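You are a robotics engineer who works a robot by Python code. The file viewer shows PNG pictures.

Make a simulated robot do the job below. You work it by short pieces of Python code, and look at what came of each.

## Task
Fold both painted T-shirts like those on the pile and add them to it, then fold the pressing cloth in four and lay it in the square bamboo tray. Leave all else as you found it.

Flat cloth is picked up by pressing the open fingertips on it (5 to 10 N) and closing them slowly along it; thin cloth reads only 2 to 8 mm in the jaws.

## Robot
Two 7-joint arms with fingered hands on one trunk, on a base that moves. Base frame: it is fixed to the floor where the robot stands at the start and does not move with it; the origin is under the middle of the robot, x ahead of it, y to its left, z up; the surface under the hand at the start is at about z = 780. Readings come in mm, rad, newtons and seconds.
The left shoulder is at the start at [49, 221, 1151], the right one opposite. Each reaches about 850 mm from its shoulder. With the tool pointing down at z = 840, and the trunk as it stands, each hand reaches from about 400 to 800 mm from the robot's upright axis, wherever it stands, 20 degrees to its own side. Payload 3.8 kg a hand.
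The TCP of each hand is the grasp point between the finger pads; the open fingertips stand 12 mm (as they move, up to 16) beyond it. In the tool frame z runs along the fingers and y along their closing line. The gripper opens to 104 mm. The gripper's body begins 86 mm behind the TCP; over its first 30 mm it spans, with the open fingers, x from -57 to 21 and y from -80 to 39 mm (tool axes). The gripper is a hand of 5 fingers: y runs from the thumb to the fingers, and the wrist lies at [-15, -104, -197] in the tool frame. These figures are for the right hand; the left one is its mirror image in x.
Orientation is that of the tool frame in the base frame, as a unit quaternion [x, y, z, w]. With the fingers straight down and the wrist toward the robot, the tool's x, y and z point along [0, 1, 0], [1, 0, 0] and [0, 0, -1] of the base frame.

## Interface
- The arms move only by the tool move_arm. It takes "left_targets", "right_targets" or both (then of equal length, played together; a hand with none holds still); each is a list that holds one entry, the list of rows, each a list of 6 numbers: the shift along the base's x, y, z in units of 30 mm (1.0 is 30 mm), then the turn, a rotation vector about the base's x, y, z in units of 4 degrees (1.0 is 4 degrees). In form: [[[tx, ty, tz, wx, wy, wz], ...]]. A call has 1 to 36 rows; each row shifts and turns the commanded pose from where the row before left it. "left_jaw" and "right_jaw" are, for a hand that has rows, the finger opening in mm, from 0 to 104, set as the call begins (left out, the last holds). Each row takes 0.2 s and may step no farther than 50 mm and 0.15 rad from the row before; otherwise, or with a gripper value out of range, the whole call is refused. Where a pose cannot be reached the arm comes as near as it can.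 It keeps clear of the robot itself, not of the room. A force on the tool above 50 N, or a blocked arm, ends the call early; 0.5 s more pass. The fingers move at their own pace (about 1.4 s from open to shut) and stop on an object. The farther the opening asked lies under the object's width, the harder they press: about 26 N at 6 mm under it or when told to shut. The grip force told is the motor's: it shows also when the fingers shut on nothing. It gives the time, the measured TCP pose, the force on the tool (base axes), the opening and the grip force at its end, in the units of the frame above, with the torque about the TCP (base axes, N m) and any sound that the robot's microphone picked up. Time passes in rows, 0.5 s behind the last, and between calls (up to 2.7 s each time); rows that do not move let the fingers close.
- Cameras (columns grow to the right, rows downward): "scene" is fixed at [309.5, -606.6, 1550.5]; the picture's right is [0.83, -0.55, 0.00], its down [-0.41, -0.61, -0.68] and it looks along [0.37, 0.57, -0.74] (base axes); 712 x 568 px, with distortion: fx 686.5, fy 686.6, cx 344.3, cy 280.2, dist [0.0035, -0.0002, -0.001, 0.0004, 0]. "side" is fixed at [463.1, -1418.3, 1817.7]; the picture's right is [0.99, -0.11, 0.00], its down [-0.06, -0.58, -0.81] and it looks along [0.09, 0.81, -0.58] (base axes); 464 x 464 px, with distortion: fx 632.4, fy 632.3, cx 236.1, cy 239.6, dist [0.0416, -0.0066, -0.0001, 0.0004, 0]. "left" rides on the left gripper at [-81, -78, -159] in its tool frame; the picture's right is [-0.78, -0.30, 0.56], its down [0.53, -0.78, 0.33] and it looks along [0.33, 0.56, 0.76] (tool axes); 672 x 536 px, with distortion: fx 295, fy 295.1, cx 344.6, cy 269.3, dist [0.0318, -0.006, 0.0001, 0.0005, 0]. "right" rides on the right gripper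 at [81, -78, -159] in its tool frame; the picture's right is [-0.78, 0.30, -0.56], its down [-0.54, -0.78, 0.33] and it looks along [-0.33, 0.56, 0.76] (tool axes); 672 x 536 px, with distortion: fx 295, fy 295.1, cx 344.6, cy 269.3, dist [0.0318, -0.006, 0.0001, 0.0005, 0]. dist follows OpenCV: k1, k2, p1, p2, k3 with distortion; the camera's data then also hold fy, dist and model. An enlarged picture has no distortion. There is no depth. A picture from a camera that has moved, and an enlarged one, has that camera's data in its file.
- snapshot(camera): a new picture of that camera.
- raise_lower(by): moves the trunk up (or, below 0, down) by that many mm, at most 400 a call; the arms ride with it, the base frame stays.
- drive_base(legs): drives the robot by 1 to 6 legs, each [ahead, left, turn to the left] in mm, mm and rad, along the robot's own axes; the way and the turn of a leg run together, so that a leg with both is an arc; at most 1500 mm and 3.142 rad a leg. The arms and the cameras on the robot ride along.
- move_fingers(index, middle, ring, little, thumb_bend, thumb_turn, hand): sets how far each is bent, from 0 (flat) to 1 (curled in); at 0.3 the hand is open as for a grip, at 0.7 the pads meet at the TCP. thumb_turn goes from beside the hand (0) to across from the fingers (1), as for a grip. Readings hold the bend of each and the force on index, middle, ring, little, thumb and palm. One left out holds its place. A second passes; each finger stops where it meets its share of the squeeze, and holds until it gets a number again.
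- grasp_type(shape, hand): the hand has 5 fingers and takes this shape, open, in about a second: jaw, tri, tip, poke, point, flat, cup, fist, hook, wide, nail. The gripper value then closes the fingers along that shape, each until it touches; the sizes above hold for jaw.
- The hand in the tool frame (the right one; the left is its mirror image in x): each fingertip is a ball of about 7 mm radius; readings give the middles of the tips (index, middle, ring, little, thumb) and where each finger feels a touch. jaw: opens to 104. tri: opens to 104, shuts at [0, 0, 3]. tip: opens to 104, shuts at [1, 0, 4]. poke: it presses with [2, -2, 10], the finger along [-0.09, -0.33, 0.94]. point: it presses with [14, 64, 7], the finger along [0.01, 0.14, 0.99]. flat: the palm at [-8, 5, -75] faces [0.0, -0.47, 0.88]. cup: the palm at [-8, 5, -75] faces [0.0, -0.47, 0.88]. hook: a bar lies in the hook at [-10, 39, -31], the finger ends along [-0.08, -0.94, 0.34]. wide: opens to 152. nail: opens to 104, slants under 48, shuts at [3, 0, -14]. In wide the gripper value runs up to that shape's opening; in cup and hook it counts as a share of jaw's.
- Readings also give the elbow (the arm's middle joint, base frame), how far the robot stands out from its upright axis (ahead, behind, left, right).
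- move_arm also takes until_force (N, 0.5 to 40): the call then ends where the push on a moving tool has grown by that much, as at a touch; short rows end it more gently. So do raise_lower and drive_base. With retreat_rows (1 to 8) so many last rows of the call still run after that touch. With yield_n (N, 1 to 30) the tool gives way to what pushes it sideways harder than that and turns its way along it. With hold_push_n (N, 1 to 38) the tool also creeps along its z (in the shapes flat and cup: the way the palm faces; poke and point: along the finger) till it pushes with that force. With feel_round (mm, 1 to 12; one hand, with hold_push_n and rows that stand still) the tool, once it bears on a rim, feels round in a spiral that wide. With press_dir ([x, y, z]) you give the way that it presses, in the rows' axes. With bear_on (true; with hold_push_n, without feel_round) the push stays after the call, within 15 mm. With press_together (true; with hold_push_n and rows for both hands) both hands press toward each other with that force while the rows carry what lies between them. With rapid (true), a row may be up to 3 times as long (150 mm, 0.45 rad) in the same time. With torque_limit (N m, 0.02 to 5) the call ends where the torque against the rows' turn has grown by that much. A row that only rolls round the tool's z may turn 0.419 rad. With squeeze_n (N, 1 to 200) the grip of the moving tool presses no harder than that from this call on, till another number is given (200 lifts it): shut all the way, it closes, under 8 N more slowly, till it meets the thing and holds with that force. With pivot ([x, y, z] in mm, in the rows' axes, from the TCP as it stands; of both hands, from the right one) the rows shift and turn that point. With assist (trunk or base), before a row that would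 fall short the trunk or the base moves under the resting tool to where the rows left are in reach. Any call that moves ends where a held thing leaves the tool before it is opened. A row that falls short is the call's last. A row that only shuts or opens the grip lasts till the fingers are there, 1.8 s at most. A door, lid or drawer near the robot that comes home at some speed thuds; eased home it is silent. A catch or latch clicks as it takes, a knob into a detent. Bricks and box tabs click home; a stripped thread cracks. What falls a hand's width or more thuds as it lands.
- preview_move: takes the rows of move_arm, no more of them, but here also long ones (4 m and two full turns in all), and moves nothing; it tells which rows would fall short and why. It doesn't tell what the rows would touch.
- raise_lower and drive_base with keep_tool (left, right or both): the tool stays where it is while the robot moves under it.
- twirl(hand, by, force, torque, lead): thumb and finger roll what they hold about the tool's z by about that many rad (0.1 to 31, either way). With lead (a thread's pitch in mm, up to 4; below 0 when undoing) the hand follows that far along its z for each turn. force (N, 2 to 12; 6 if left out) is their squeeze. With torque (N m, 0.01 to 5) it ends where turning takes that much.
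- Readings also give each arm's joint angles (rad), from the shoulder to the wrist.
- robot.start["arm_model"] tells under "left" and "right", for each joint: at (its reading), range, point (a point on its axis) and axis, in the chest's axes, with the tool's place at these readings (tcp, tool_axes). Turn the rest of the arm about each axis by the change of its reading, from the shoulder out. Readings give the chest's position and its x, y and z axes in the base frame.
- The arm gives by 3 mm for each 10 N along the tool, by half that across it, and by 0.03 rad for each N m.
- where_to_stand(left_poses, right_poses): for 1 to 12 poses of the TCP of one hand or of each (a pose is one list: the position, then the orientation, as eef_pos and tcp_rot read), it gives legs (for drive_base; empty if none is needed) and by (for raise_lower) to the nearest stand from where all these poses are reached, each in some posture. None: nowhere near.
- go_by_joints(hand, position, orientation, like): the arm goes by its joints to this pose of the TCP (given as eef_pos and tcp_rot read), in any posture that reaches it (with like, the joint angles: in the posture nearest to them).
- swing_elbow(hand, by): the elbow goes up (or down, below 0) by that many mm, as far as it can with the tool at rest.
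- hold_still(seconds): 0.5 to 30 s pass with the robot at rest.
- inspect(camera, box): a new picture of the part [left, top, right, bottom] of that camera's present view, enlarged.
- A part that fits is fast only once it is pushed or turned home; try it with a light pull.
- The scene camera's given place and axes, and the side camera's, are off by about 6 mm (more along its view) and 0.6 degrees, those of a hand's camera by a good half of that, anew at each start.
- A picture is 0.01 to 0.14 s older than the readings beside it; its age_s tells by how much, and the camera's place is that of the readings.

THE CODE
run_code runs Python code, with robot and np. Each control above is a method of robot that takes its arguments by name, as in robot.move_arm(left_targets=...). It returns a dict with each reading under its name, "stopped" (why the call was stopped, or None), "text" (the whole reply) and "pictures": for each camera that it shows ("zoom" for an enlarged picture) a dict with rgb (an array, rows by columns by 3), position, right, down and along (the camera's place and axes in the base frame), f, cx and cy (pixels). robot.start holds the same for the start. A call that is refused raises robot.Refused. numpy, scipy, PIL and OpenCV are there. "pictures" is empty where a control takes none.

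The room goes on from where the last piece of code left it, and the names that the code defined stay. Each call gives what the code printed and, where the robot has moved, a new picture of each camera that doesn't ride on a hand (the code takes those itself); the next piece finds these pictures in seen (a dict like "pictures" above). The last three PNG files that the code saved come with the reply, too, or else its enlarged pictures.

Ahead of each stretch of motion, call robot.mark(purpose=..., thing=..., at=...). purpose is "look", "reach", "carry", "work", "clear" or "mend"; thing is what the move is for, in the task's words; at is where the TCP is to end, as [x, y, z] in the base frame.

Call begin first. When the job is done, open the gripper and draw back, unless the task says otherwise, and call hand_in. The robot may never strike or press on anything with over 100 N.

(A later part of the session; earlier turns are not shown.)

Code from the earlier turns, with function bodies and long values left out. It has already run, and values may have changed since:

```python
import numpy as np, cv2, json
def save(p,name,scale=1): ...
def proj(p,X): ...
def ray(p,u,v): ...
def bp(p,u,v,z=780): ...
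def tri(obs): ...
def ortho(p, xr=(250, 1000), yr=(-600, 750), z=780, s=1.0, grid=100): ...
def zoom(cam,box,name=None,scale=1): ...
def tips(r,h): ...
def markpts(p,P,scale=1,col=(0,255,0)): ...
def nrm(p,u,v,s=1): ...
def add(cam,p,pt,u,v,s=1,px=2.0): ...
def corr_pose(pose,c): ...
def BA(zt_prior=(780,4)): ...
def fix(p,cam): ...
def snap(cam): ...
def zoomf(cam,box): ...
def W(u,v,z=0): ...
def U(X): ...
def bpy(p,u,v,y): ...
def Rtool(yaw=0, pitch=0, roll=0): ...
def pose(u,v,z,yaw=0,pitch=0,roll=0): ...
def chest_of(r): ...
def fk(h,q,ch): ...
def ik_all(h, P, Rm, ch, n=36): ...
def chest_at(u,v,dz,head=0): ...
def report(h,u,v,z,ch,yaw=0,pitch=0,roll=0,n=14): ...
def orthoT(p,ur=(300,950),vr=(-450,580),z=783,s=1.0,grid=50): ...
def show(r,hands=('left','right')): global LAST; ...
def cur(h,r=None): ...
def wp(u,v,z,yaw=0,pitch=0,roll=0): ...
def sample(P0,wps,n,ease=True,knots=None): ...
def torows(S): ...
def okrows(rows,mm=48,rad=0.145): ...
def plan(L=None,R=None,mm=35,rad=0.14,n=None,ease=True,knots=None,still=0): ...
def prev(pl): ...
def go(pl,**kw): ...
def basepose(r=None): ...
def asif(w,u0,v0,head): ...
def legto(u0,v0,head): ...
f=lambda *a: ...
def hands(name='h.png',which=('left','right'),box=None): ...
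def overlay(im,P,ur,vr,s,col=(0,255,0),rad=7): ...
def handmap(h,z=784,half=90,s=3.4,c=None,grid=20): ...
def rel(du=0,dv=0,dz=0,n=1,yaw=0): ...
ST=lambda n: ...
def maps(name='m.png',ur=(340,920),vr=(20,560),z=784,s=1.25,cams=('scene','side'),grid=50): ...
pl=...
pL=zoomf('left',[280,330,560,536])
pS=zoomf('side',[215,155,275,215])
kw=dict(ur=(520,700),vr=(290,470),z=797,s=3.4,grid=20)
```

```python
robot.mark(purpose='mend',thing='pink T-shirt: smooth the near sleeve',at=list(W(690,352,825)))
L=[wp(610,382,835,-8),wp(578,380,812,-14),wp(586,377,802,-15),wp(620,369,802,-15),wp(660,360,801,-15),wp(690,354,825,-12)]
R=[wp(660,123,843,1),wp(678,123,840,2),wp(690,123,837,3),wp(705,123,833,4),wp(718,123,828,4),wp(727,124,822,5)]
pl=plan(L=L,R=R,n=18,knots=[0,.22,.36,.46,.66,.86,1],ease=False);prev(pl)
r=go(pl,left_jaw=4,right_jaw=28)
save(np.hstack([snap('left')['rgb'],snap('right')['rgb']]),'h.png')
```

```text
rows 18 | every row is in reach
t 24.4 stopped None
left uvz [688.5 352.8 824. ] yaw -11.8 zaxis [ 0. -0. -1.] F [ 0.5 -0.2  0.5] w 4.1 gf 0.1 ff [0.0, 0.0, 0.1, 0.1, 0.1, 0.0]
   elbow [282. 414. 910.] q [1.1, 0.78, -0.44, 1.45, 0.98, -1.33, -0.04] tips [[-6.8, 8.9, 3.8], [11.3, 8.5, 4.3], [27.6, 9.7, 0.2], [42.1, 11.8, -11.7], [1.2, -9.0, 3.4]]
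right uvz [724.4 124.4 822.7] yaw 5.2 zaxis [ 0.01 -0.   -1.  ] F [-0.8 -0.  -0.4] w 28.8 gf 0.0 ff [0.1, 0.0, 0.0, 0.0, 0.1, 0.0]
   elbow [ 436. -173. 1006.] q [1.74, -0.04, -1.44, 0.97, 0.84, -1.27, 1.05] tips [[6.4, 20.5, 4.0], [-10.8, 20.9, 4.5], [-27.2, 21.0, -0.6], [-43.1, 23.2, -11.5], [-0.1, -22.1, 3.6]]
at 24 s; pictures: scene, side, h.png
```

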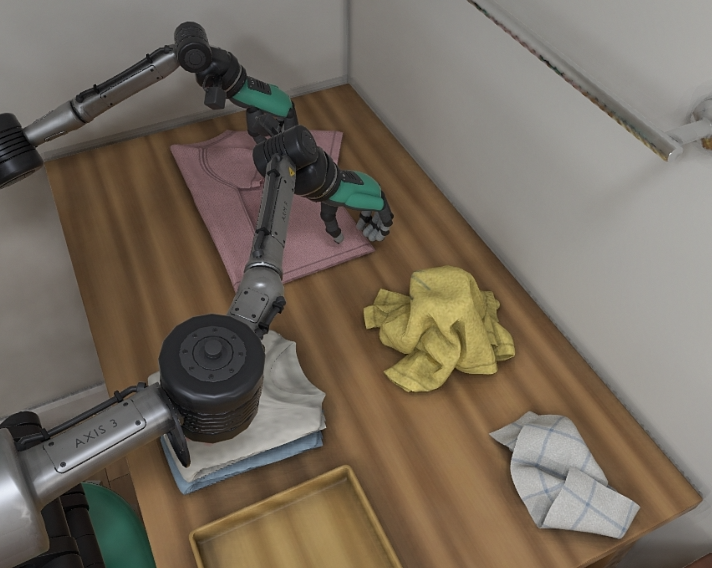

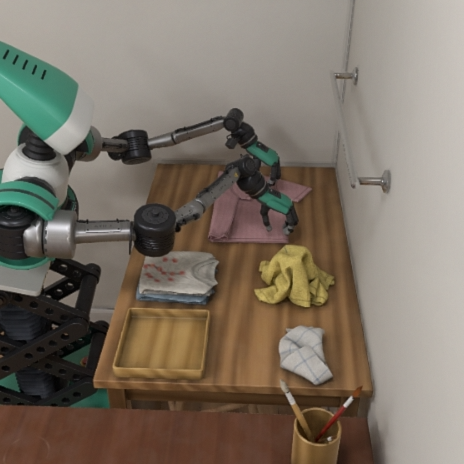

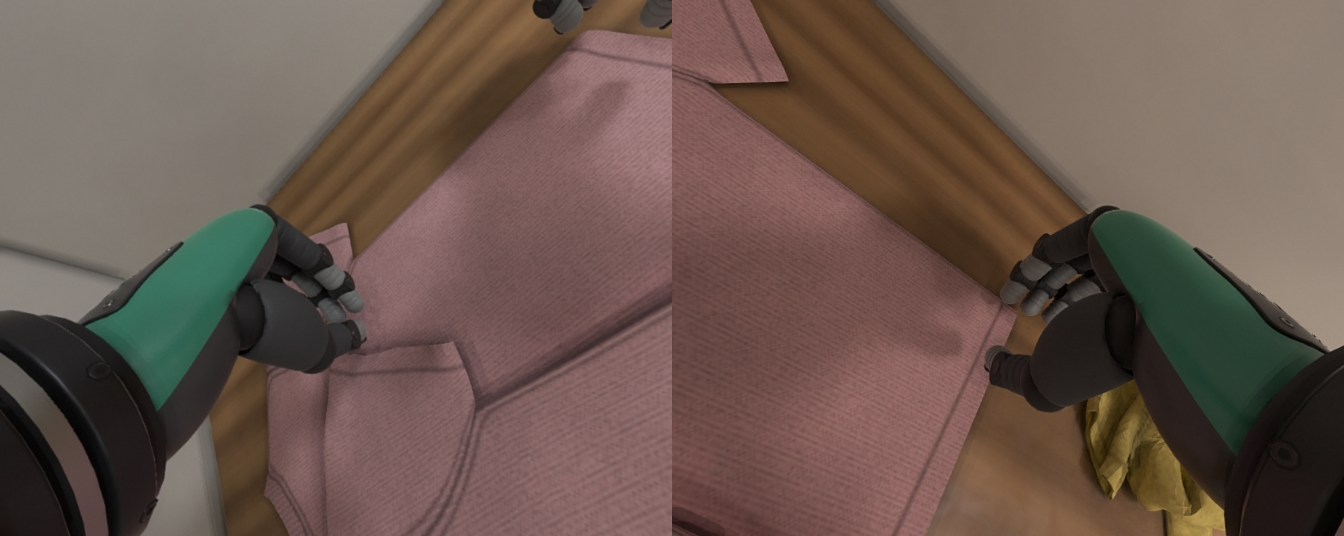

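```python
maps(ur=(480,880),vr=(70,540),z=786,s=1.5,cams=('scene','side'),grid=25)
maps('a.png',ur=(480,880),vr=(70,540),z=786,s=1.5,cams=('left','right'),grid=25)
```

```text
at 24 s; pictures: m.png, a.png
```

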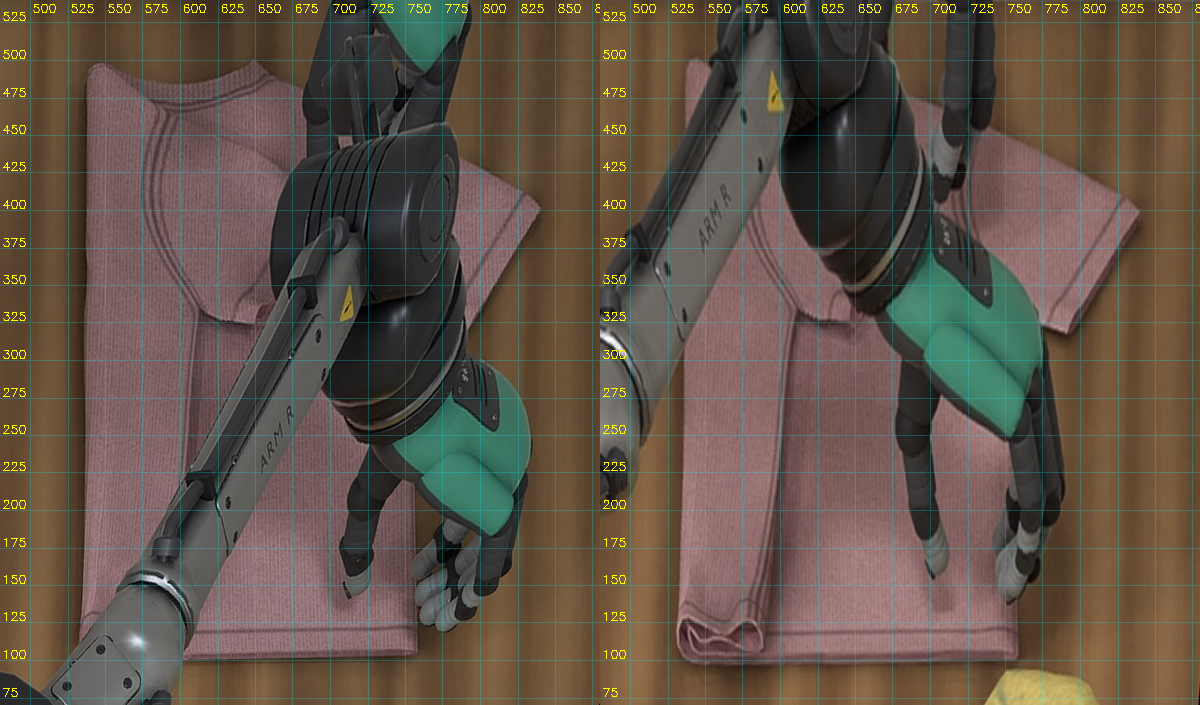

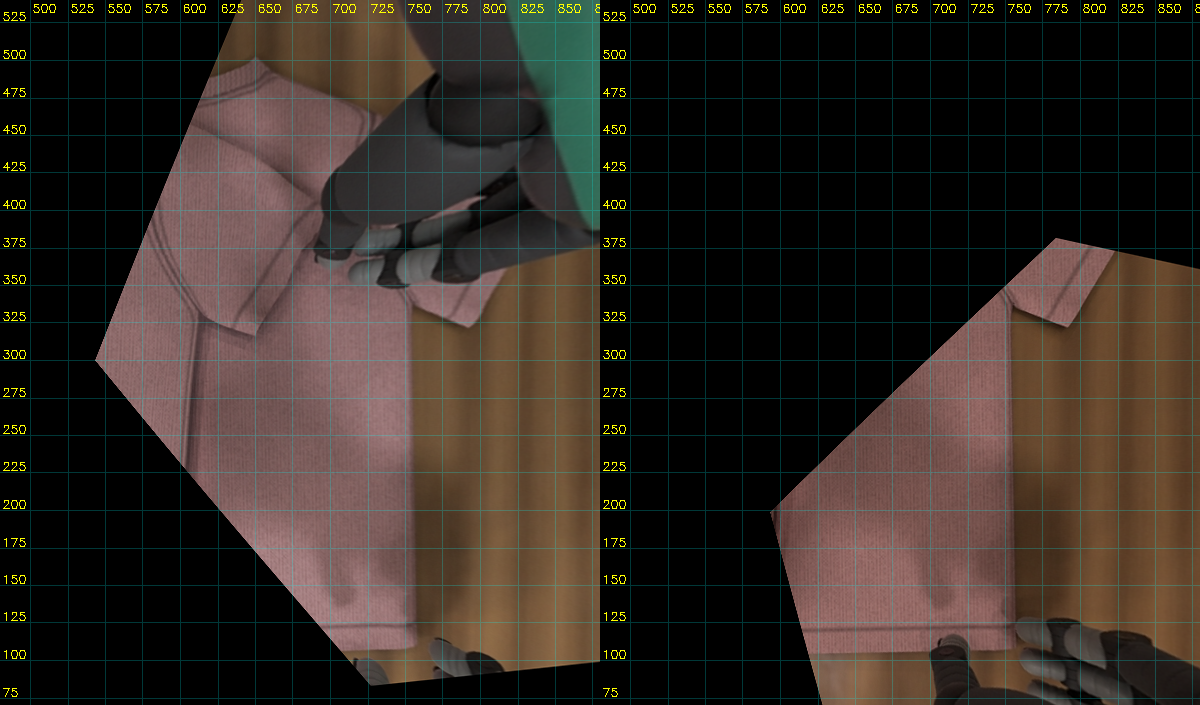

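```python
robot.mark(purpose='reach',thing='pink T-shirt, far sleeve and hem corner',at=list(W(799,384,794)))
pl=plan(L=[wp(760,376,828,-16),wp(799,384,808,-20)],R=[wp(729,125,816,3),wp(731,126,808,0)],mm=30);t=prev(pl)
if 'every row' in t:
    r=go(pl,left_jaw=30,right_jaw=28)
    save(np.hstack([handmap('left'),handmap('right')]),'a.png')
```

```text
rows 5 | left hand would fall short: row 5 (row 5: the arm is stretched; short by 6.0 mm and 0.0 rad; the last pose is in reach with the trunk moved by -50.0 mm; with assist the robot looks for a place from which the rows are in reach)
at 24 s; pictures: scene, side
```

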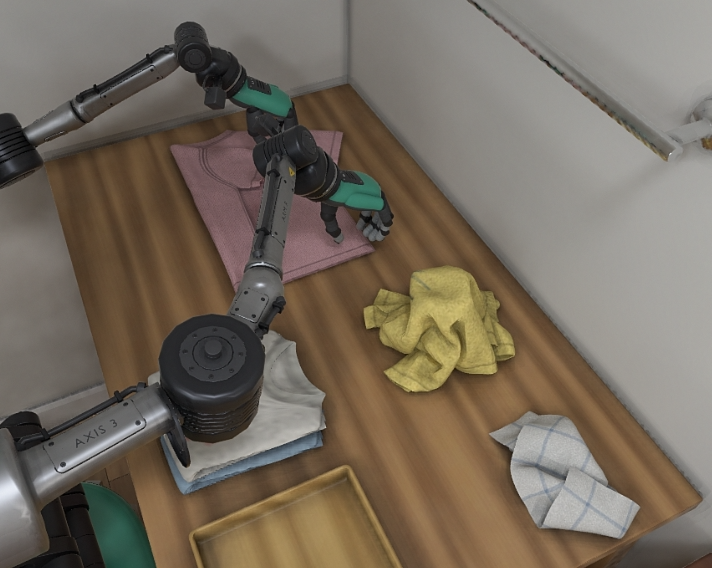

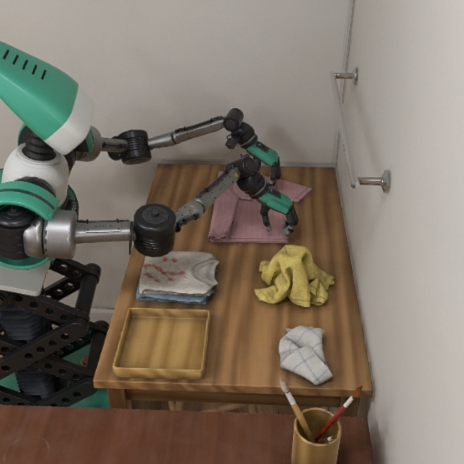

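```python
robot.mark(purpose='reach',thing='pink T-shirt, far sleeve and hem corner',at=list(W(799,384,794)))
r=robot.drive_base(legs=[[25,0,0]],keep_tool='right');show(r);print(r['robot x, y, heading'])
pl=plan(L=[wp(765,376,826,-16),wp(799,384,808,-20)],R=[wp(729,125,816,3),wp(731,126,808,0)],mm=30);t=prev(pl)
if 'every row' in t:
    r=go(pl,left_jaw=30,right_jaw=28)
    save(np.hstack([handmap('left'),handmap('right')]),'a.png')
```

```text
t 25.8 stopped None
left uvz [714.2 354.7 823.9] yaw -11.8 zaxis [ 0. -0. -1.] F [ 0.5 -0.4  0.5] w 4.1 gf 0.0 ff [0.1, 0.1, 0.0, 0.0, 0.0, 0.0]
   elbow [306. 418. 909.] q [1.09, 0.78, -0.44, 1.46, 0.98, -1.32, -0.04] tips [[-6.8, 8.9, 3.8], [11.3, 8.5, 4.3], [27.6, 9.7, 0.2], [42.1, 11.8, -11.7], [1.2, -9.0, 3.4]]
right uvz [724.9 124.4 822.9] yaw 5.1 zaxis [ 0.01 -0.01 -1.  ] F [-0.5  0.5  0. ] w 28.8 gf 0.0 ff [0.1, 0.0, 0.0, 0.1, 0.0, 0.0]
   elbow [ 469. -190. 1010.] q [1.74, 0.03, -1.47, 1.13, 0.84, -1.32, 1.14] tips [[6.4, 20.5, 4.0], [-10.8, 20.9, 4.5], [-27.2, 21.0, -0.6], [-43.1, 23.2, -11.5], [-0.1, -22.1, 3.6]]
[71.3, -28.4, -0.073]
rows 4 | every row is in reach
t 27.1 stopped None
left uvz [799.4 383.2 809.1] yaw -19.8 zaxis [-0.  0. -1.] F [-0.6  0.  -0.1] w 30.4 gf 0.1 ff [0.1, 0.0, 0.1, 0.1, 0.0, 0.1]
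   elbow [389. 356. 963.] q [1.47, 0.51, -0.52, 0.68, 1.01, -1.22, -0.55] tips [[-5.5, 21.7, 4.1], [11.5, 22.0, 3.8], [28.0, 22.3, -0.6], [42.1, 25.1, -11.9], [0.3, -22.8, 2.9]]
right uvz [732.9 126.  806.7] yaw 0.3 zaxis [-0. -0. -1.] F [ 0.1 -0.9  0.5] w 28.8 gf 0.0 ff [0.1, 0.1, 0.1, 0.0, 0.0, 0.1]
   elbow [ 465. -175.  999.] q [1.72, -0.02, -1.48, 1.05, 0.82, -1.33, 1.2] tips [[6.4, 20.5, 4.0], [-10.8, 20.9, 4.5], [-27.2, 21.0, -0.6], [-43.1, 23.2, -11.5], [-0.1, -22.1, 3.6]]
at 27 s; pictures: scene, side, a.png
```

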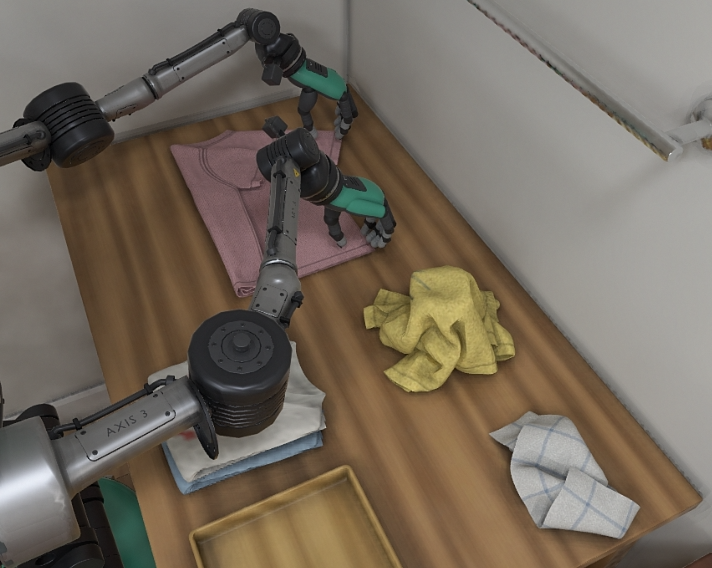

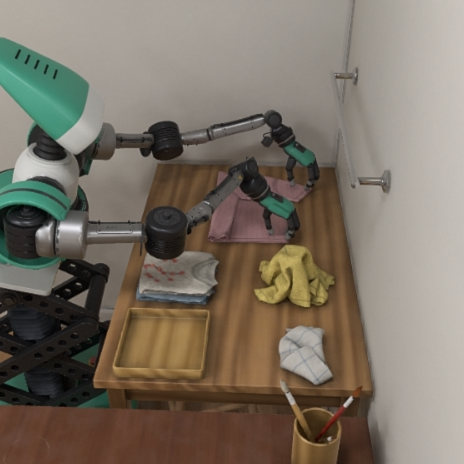

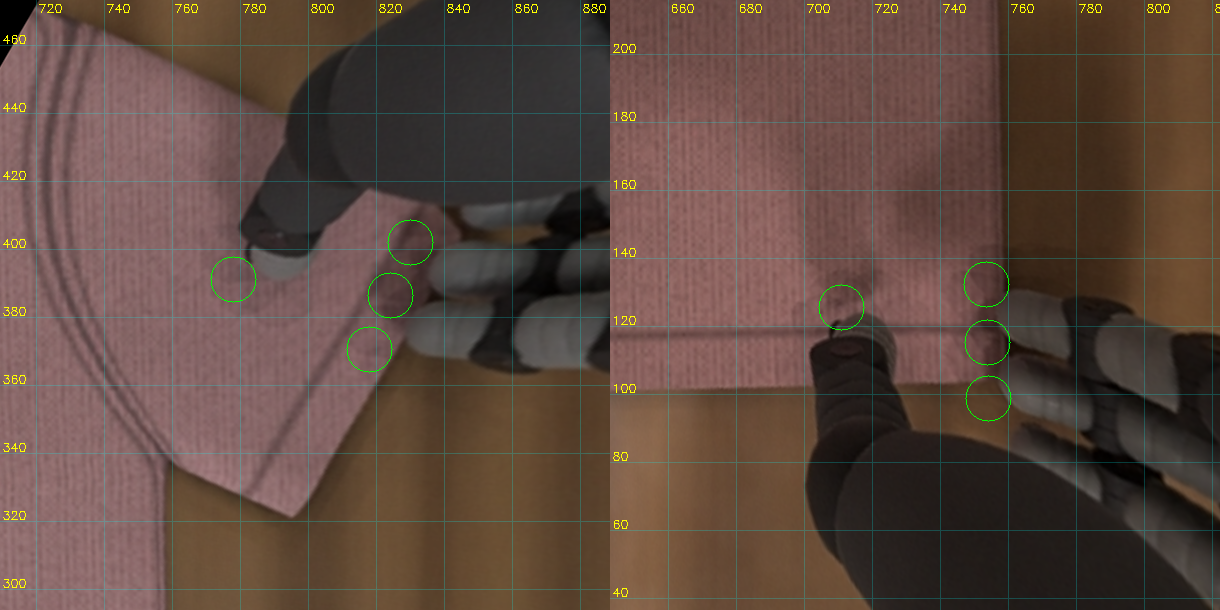

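```python
robot.mark(purpose='work',thing='pink T-shirt: pinch the far edge',at=list(W(789,388,793)))
r=go(dict(left_targets=[rel(3.5,0,-10,2)+ST(3)],right_targets=[rel(0,0,-8,2)+ST(3)]),hold_push_n=7)
r=go(dict(left_targets=[rel(-14,5,-1,2)+ST(2)],right_targets=[rel(-14,0,-1,2)+ST(2)]),hold_push_n=7,left_jaw=0,right_jaw=0)
hands();maps(ur=(480,880),vr=(70,540),z=786,s=1.5,cams=('scene','side'),grid=25)
```

```text
t 28.8 stopped None
left uvz [802.9 382.7 793.6] yaw -19.8 zaxis [ 0.01 -0.   -1.  ] F [-0.9 -0.3  7.6] w 29.0 gf 0.1 ff [0.1, 0.1, 0.0, 0.0, 0.0, 0.0]
   elbow [397. 351. 964.] q [1.47, 0.48, -0.51, 0.62, 1.01, -1.17, -0.59] tips [[-6.1, 20.9, 3.8], [11.5, 22.0, 3.8], [28.0, 22.3, -0.6], [42.1, 25.1, -11.9], [0.3, -22.8, 2.9]]
right uvz [733.  125.1 792.9] yaw 0.2 zaxis [-0.  0. -1.] F [ 1.5 -0.3  8.5] w 27.8 gf 0.0 ff [0.0, 0.0, 0.0, 0.0, 0.0, 0.0]
   elbow [ 463. -175.  994.] q [1.7, -0.03, -1.48, 1.03, 0.8, -1.31, 1.2] tips [[6.4, 20.5, 4.0], [-10.8, 20.9, 4.5], [-27.2, 21.0, -0.6], [-43.1, 23.2, -11.5], [0.7, -20.5, 2.2]]
t 30.1 stopped None
left uvz [790.2 388.  793.3] yaw -19.8 zaxis [ 0.  0. -1.] F [ 0.2 -0.7  6.4] w 1.3 gf 0.1 ff [0.0, 0.0, 0.0, 0.0, 0.0, 0.0]
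   elbow [377. 363. 950.] q [1.4, 0.54, -0.5, 0.76, 1.02, -1.2, -0.55] tips [[-5.9, 4.0, 4.2], [11.0, 6.3, 3.8], [27.6, 2.8, 0.2], [42.9, 5.8, -12.4], [-0.3, -11.8, 3.3]]
right uvz [717.7 126.4 793.9] yaw -0.2 zaxis [ 0.    0.01 -1.  ] F [ 0.2 -0.1  8.6] w 0.1 gf 0.0 ff [0.1, 0.0, 0.0, 0.0, 0.0, 0.1]
   elbow [ 463. -183.  994.] q [1.69, 0.0, -1.49, 1.13, 0.78, -1.35, 1.26] tips [[5.8, 8.1, 4.1], [-10.9, 5.3, 4.1], [-26.5, 4.9, 0.0], [-43.1, 4.1, -11.8], [0.4, -10.0, 4.3]]
at 33 s; pictures: scene, side, h.png, m.png
```

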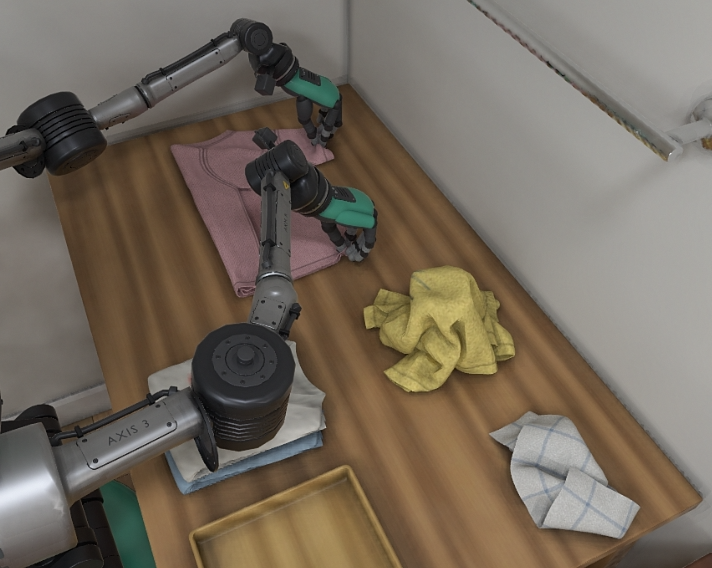

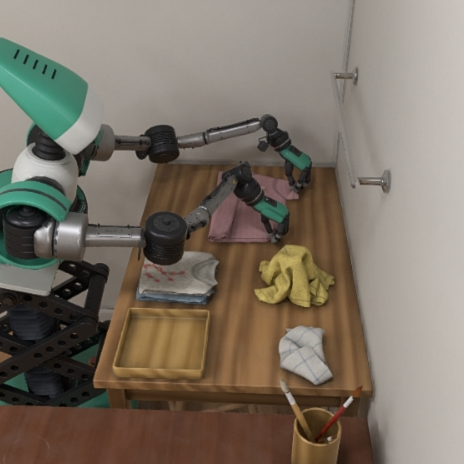

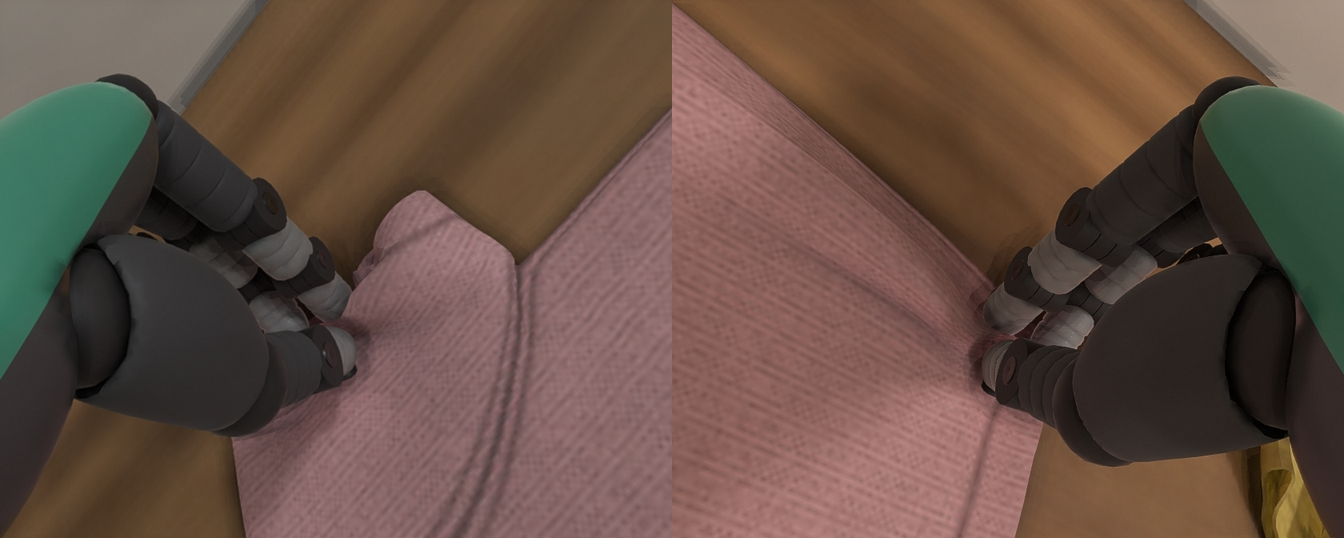

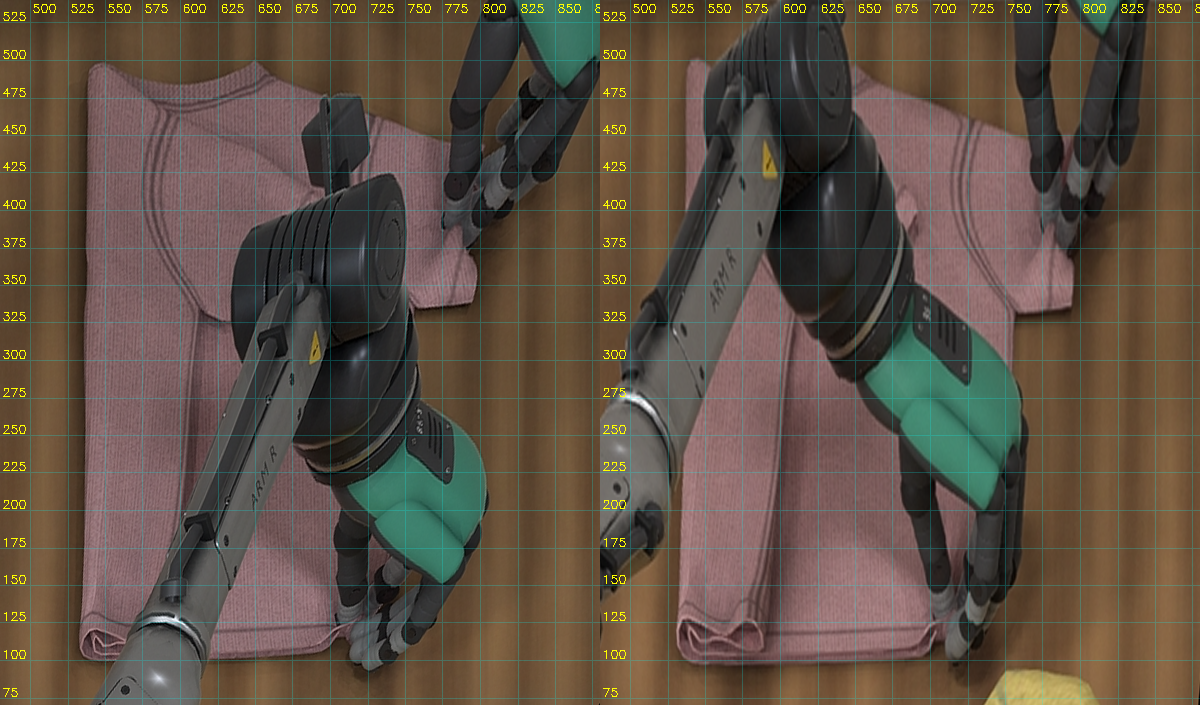

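```python
save(np.hstack([zoom('left',[310,260,420,370])['rgb'],zoom('right',[270,260,380,370])['rgb']]),'a.png')
save(np.hstack([zoom('scene',[325,225,385,275])['rgb'],zoom('scene',[295,120,355,170])['rgb']]),'b.png')
save(np.hstack([zoom('side',[255,215,295,255])['rgb'],zoom('side',[278,168,318,208])['rgb']]),'c.png',1.4)
```

```text
at 36 s; pictures: a.png, b.png, c.png
```

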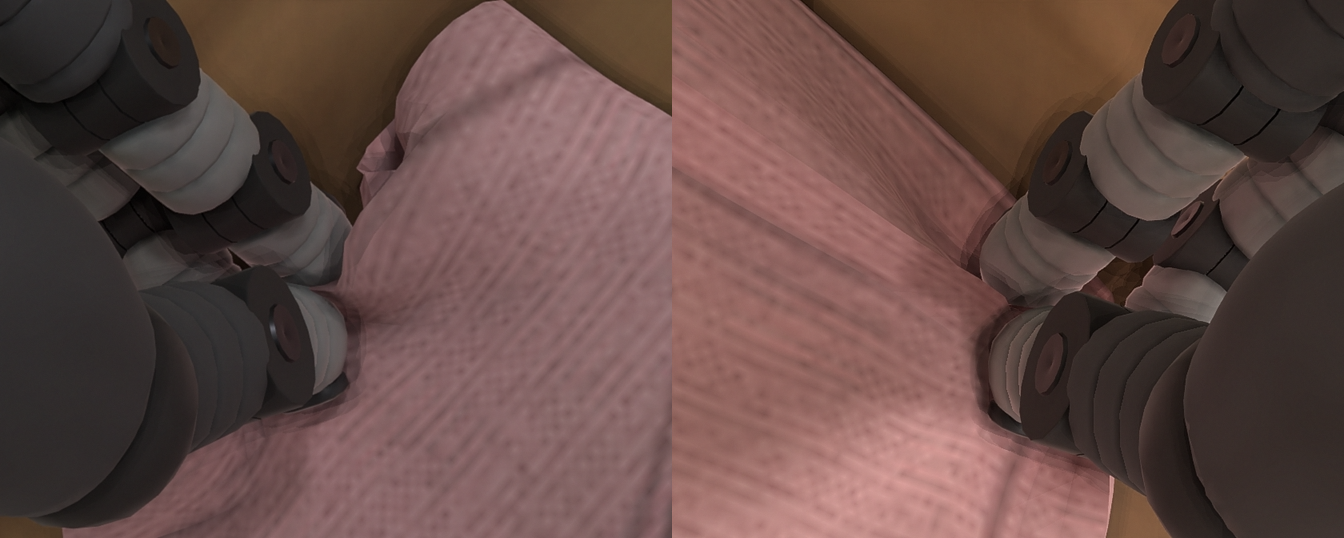

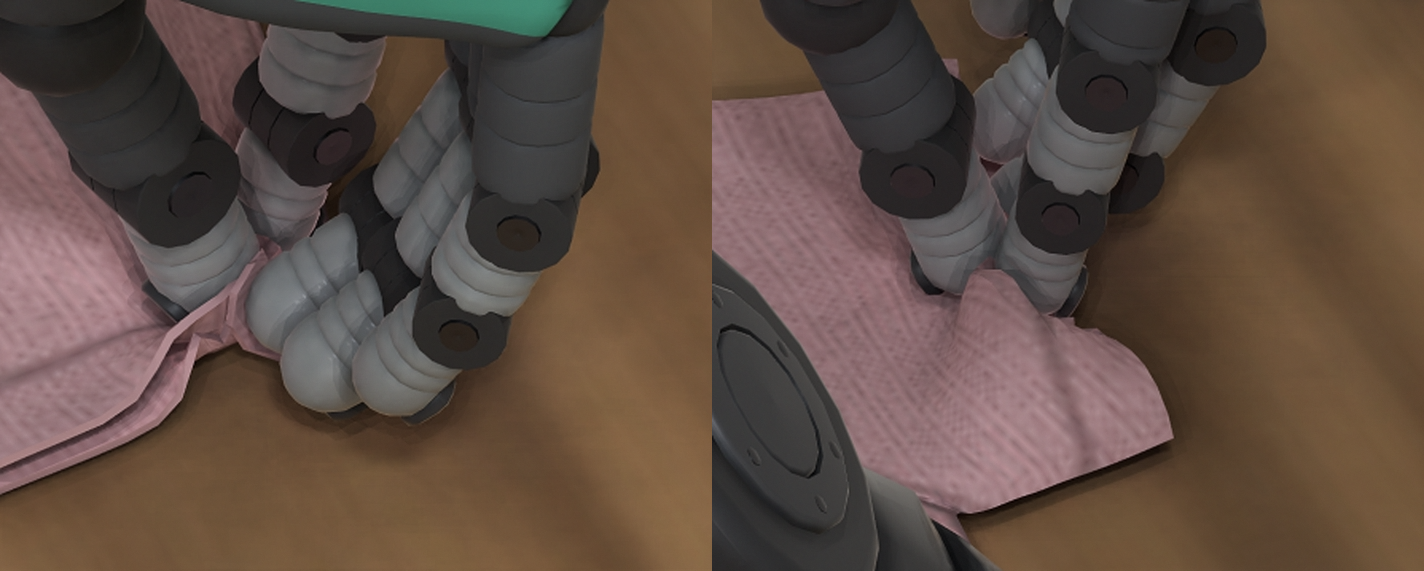

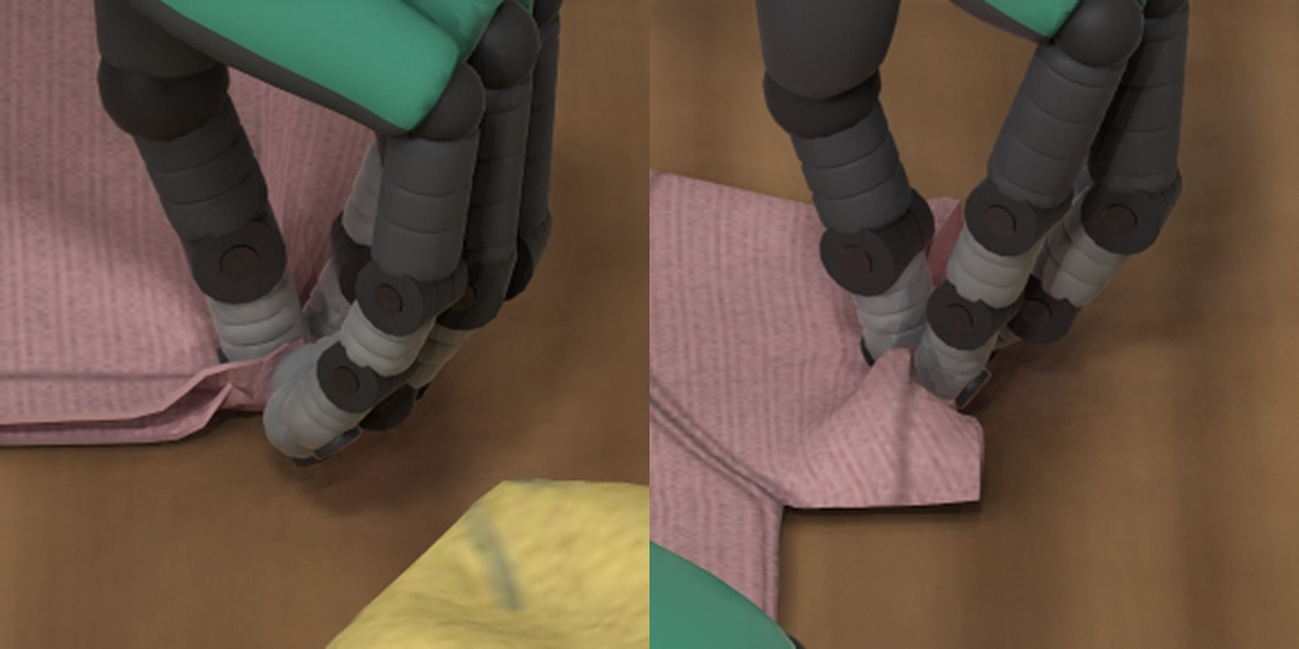

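```python
robot.mark(purpose='work',thing='pink T-shirt: fold the far side in',at=list(W(613,388,817)))
pl=plan(L=[wp(776,388,832,-16),wp(741,388,864,-9),wp(693,388,875,-2),wp(645,388,854,5),wp(613,388,817,10)],R=[wp(714,126,804),wp(705,126,814),wp(692,126,819),wp(678,126,815),wp(667,126,806)],n=14,knots=np.linspace(0,1,6))
prev(pl)
r=go(pl,left_jaw=0,right_jaw=0)
hands();maps(ur=(480,880),vr=(70,540),z=790,s=1.5,cams=('scene','side'),grid=25)
```

```text
rows 14 | every row is in reach
t 39.4 stopped None
left uvz [613.1 387.  810.9] yaw 9.6 zaxis [-0. -0. -1.] F [ 0.2 -0.8  0.1] w 0.0 gf 25.8 ff [0.1, 0.0, 0.0, 0.0, 0.0, 0.1]
   elbow [203. 472. 916.] q [0.64, 1.1, -0.2, 1.93, 0.9, -1.32, 0.52] tips [[-7.5, 3.3, 4.2], [10.0, 1.5, 4.7], [28.1, 0.5, 1.1], [42.8, 1.9, -11.6], [1.6, -7.5, 4.0]]
right uvz [669.4 127.2 801.7] yaw 0.3 zaxis [-0.   -0.01 -1.  ] F [ 0.1 -0.1  0.2] w 0.1 gf 26.0 ff [0.0, 0.0, 0.0, 0.0, 0.0, 0.0]
   elbow [ 466. -202.  992.] q [1.68, 0.08, -1.48, 1.37, 0.76, -1.48, 1.37] tips [[5.9, 5.5, 4.3], [-13.3, 1.4, 3.0], [-26.4, -1.2, -0.1], [-43.4, 2.2, -11.8], [-1.1, -6.5, 3.5]]
at 39 s; pictures: scene, side, h.png, m.png
```

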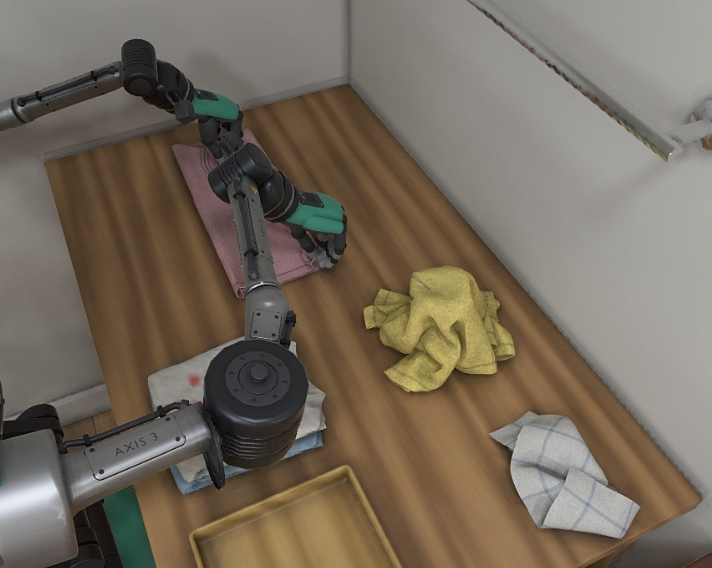

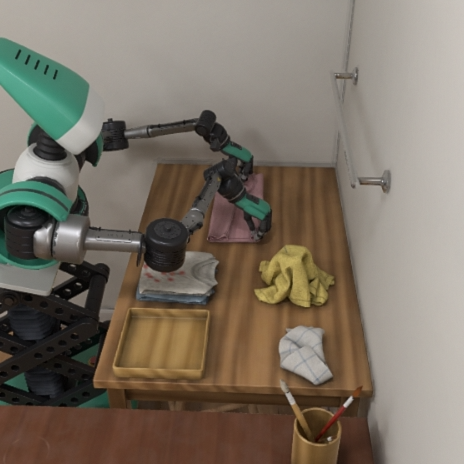

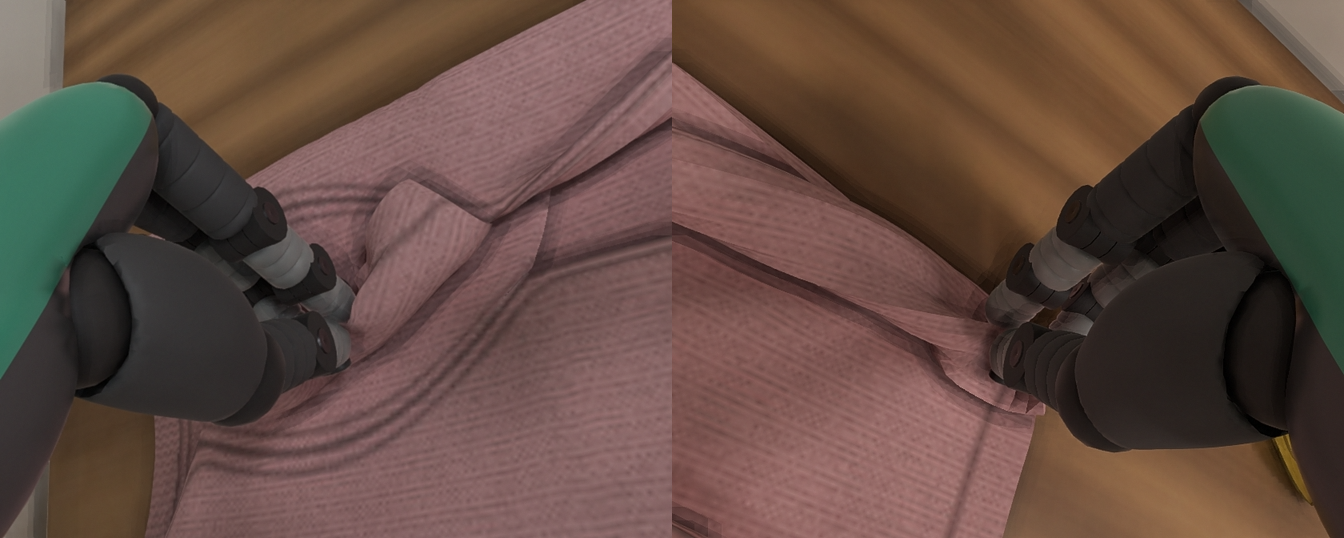

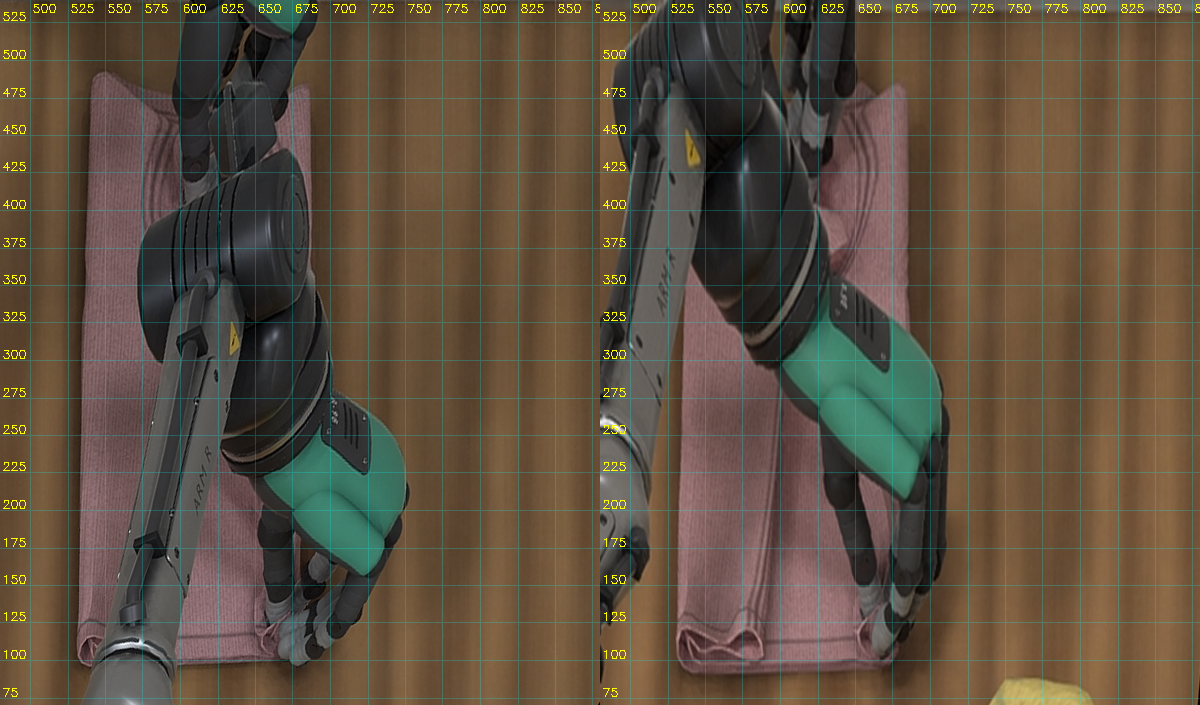

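```python
robot.mark(purpose='clear',thing='pink T-shirt: let go and smooth the flap',at=list(W(540,360,850)))
L=[wp(617,386,820,12,-8),wp(618,384,815,15,-10),wp(590,377,813,15,-10),wp(555,368,813,15,-10),wp(535,362,826,12,-8),wp(520,358,860,5,0)]
R=[wp(655,127,803),wp(643,127,804),wp(630,127,807),wp(615,126,817),wp(595,120,840,10),wp(575,105,865,25)]
pl=plan(L=L,R=R,n=18,knots=[0,.2,.32,.48,.66,.8,1],ease=False);prev(pl)
r=go(pl,left_jaw=54,right_jaw=32)
save(np.hstack([snap('left')['rgb'],snap('right')['rgb']]),'h.png')
maps(ur=(480,780),vr=(70,540),z=790,s=1.5,cams=('scene','side','left'),grid=25)
```

```text
rows 18 | every row is in reach
t 43.9 stopped None
left uvz [519.3 358.3 860.7] yaw 5.2 zaxis [-0.01 -0.   -1.  ] F [ 0.2 -0.3  0.3] w 53.7 gf 0.1 ff [0.1, 0.1, 0.1, 0.0, 0.1, 0.0]
   elbow [137. 483. 929.] q [0.11, 1.17, 0.41, 2.3, 1.06, -1.44, 0.54] tips [[-5.9, 34.0, 3.8], [11.1, 34.1, 3.8], [27.5, 35.0, 1.0], [42.9, 35.4, -11.6], [0.2, -34.6, 3.3]]
right uvz [572.7 104.9 863.4] yaw 25.0 zaxis [ 0. -0. -1.] F [-0.4  1.2  0. ] w 33.2 gf 0.1 ff [0.0, 0.0, 0.0, 0.0, 0.0, 0.1]
   elbow [ 468. -279. 1010.] q [1.74, 0.33, -1.4, 1.88, 0.92, -1.47, 1.15] tips [[5.7, 23.2, 3.7], [-10.7, 23.7, 3.5], [-26.4, 24.3, 0.2], [-41.1, 24.9, -12.0], [-0.1, -24.0, 3.1]]
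at 44 s; pictures: scene, side, h.png, m.png
```

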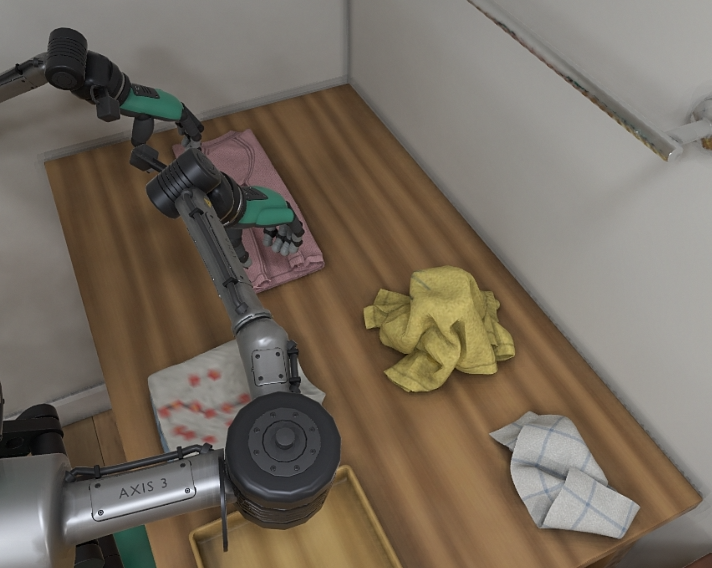

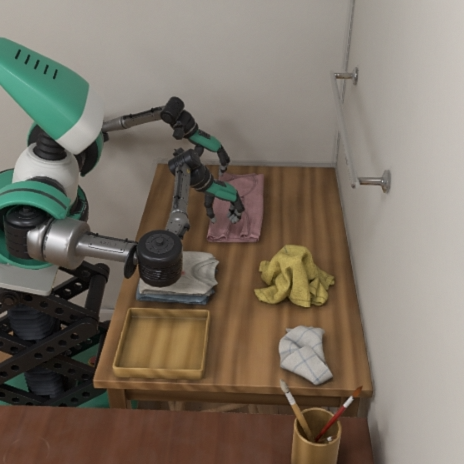

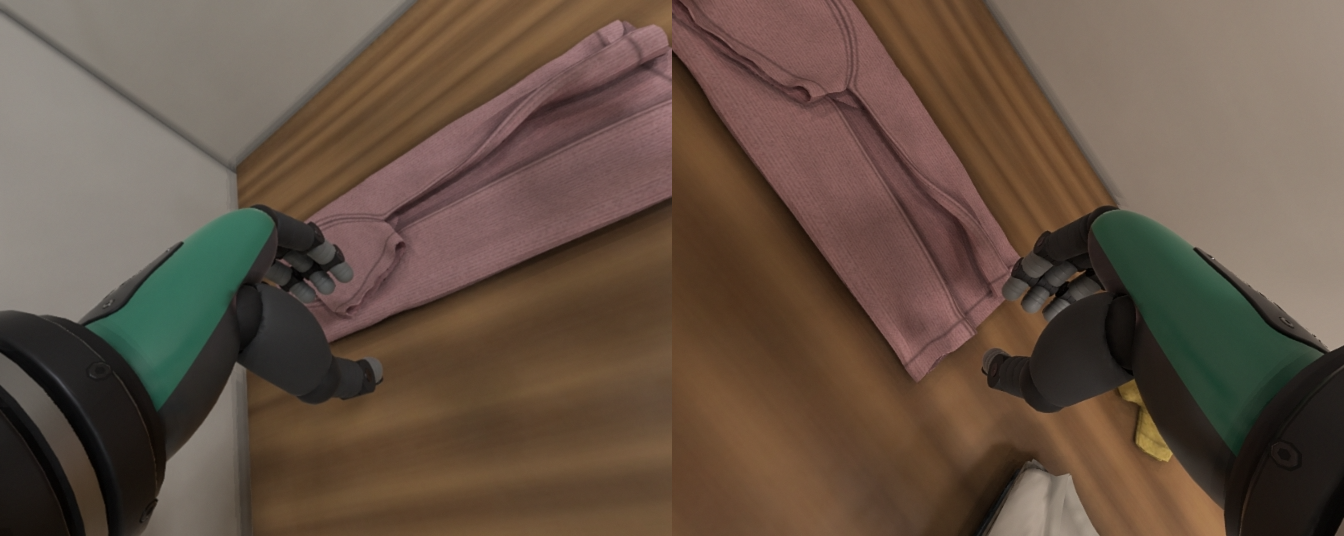

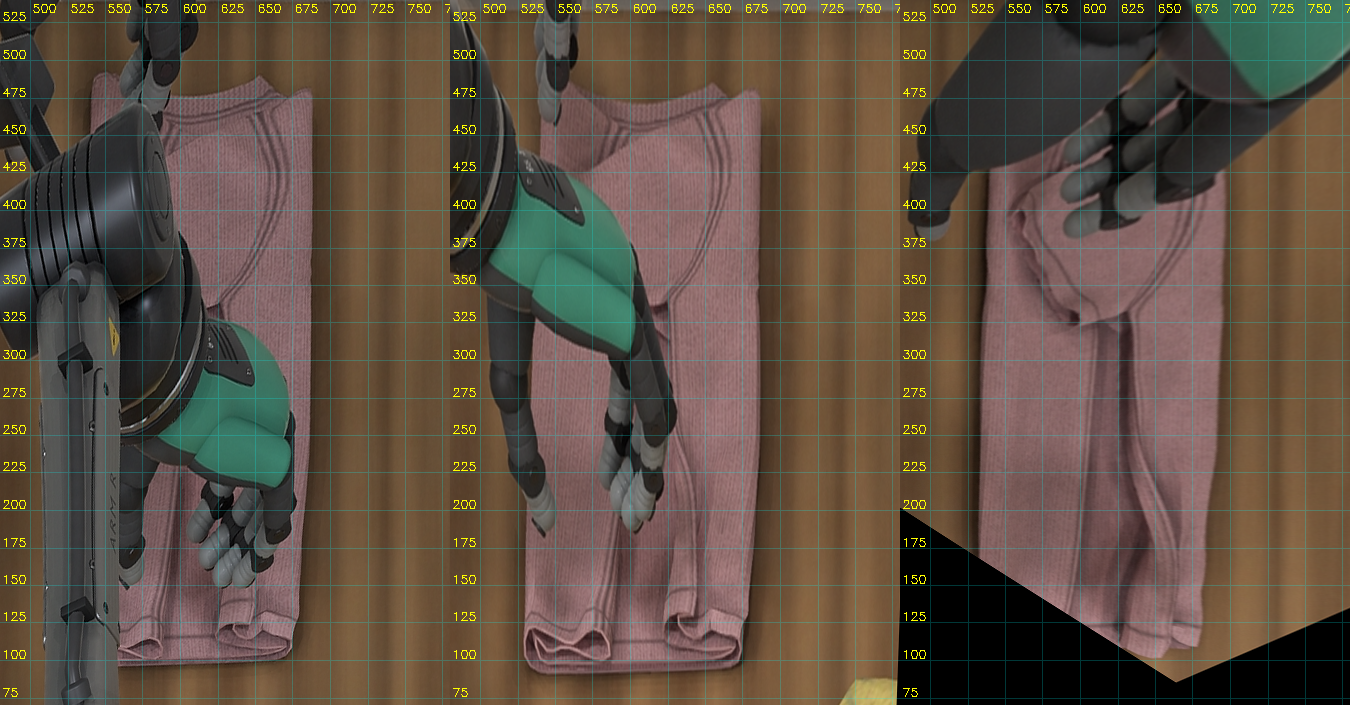

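```python
save(zoom('side',[200,205,270,255]),'a.png',2)
save(zoom('right',[120,130,400,400]),'b.png',1.4)
save(zoom('left',[290,190,430,330]),'c.png',1.2)
```

```text
at 44 s; pictures: a.png, b.png, c.png
```

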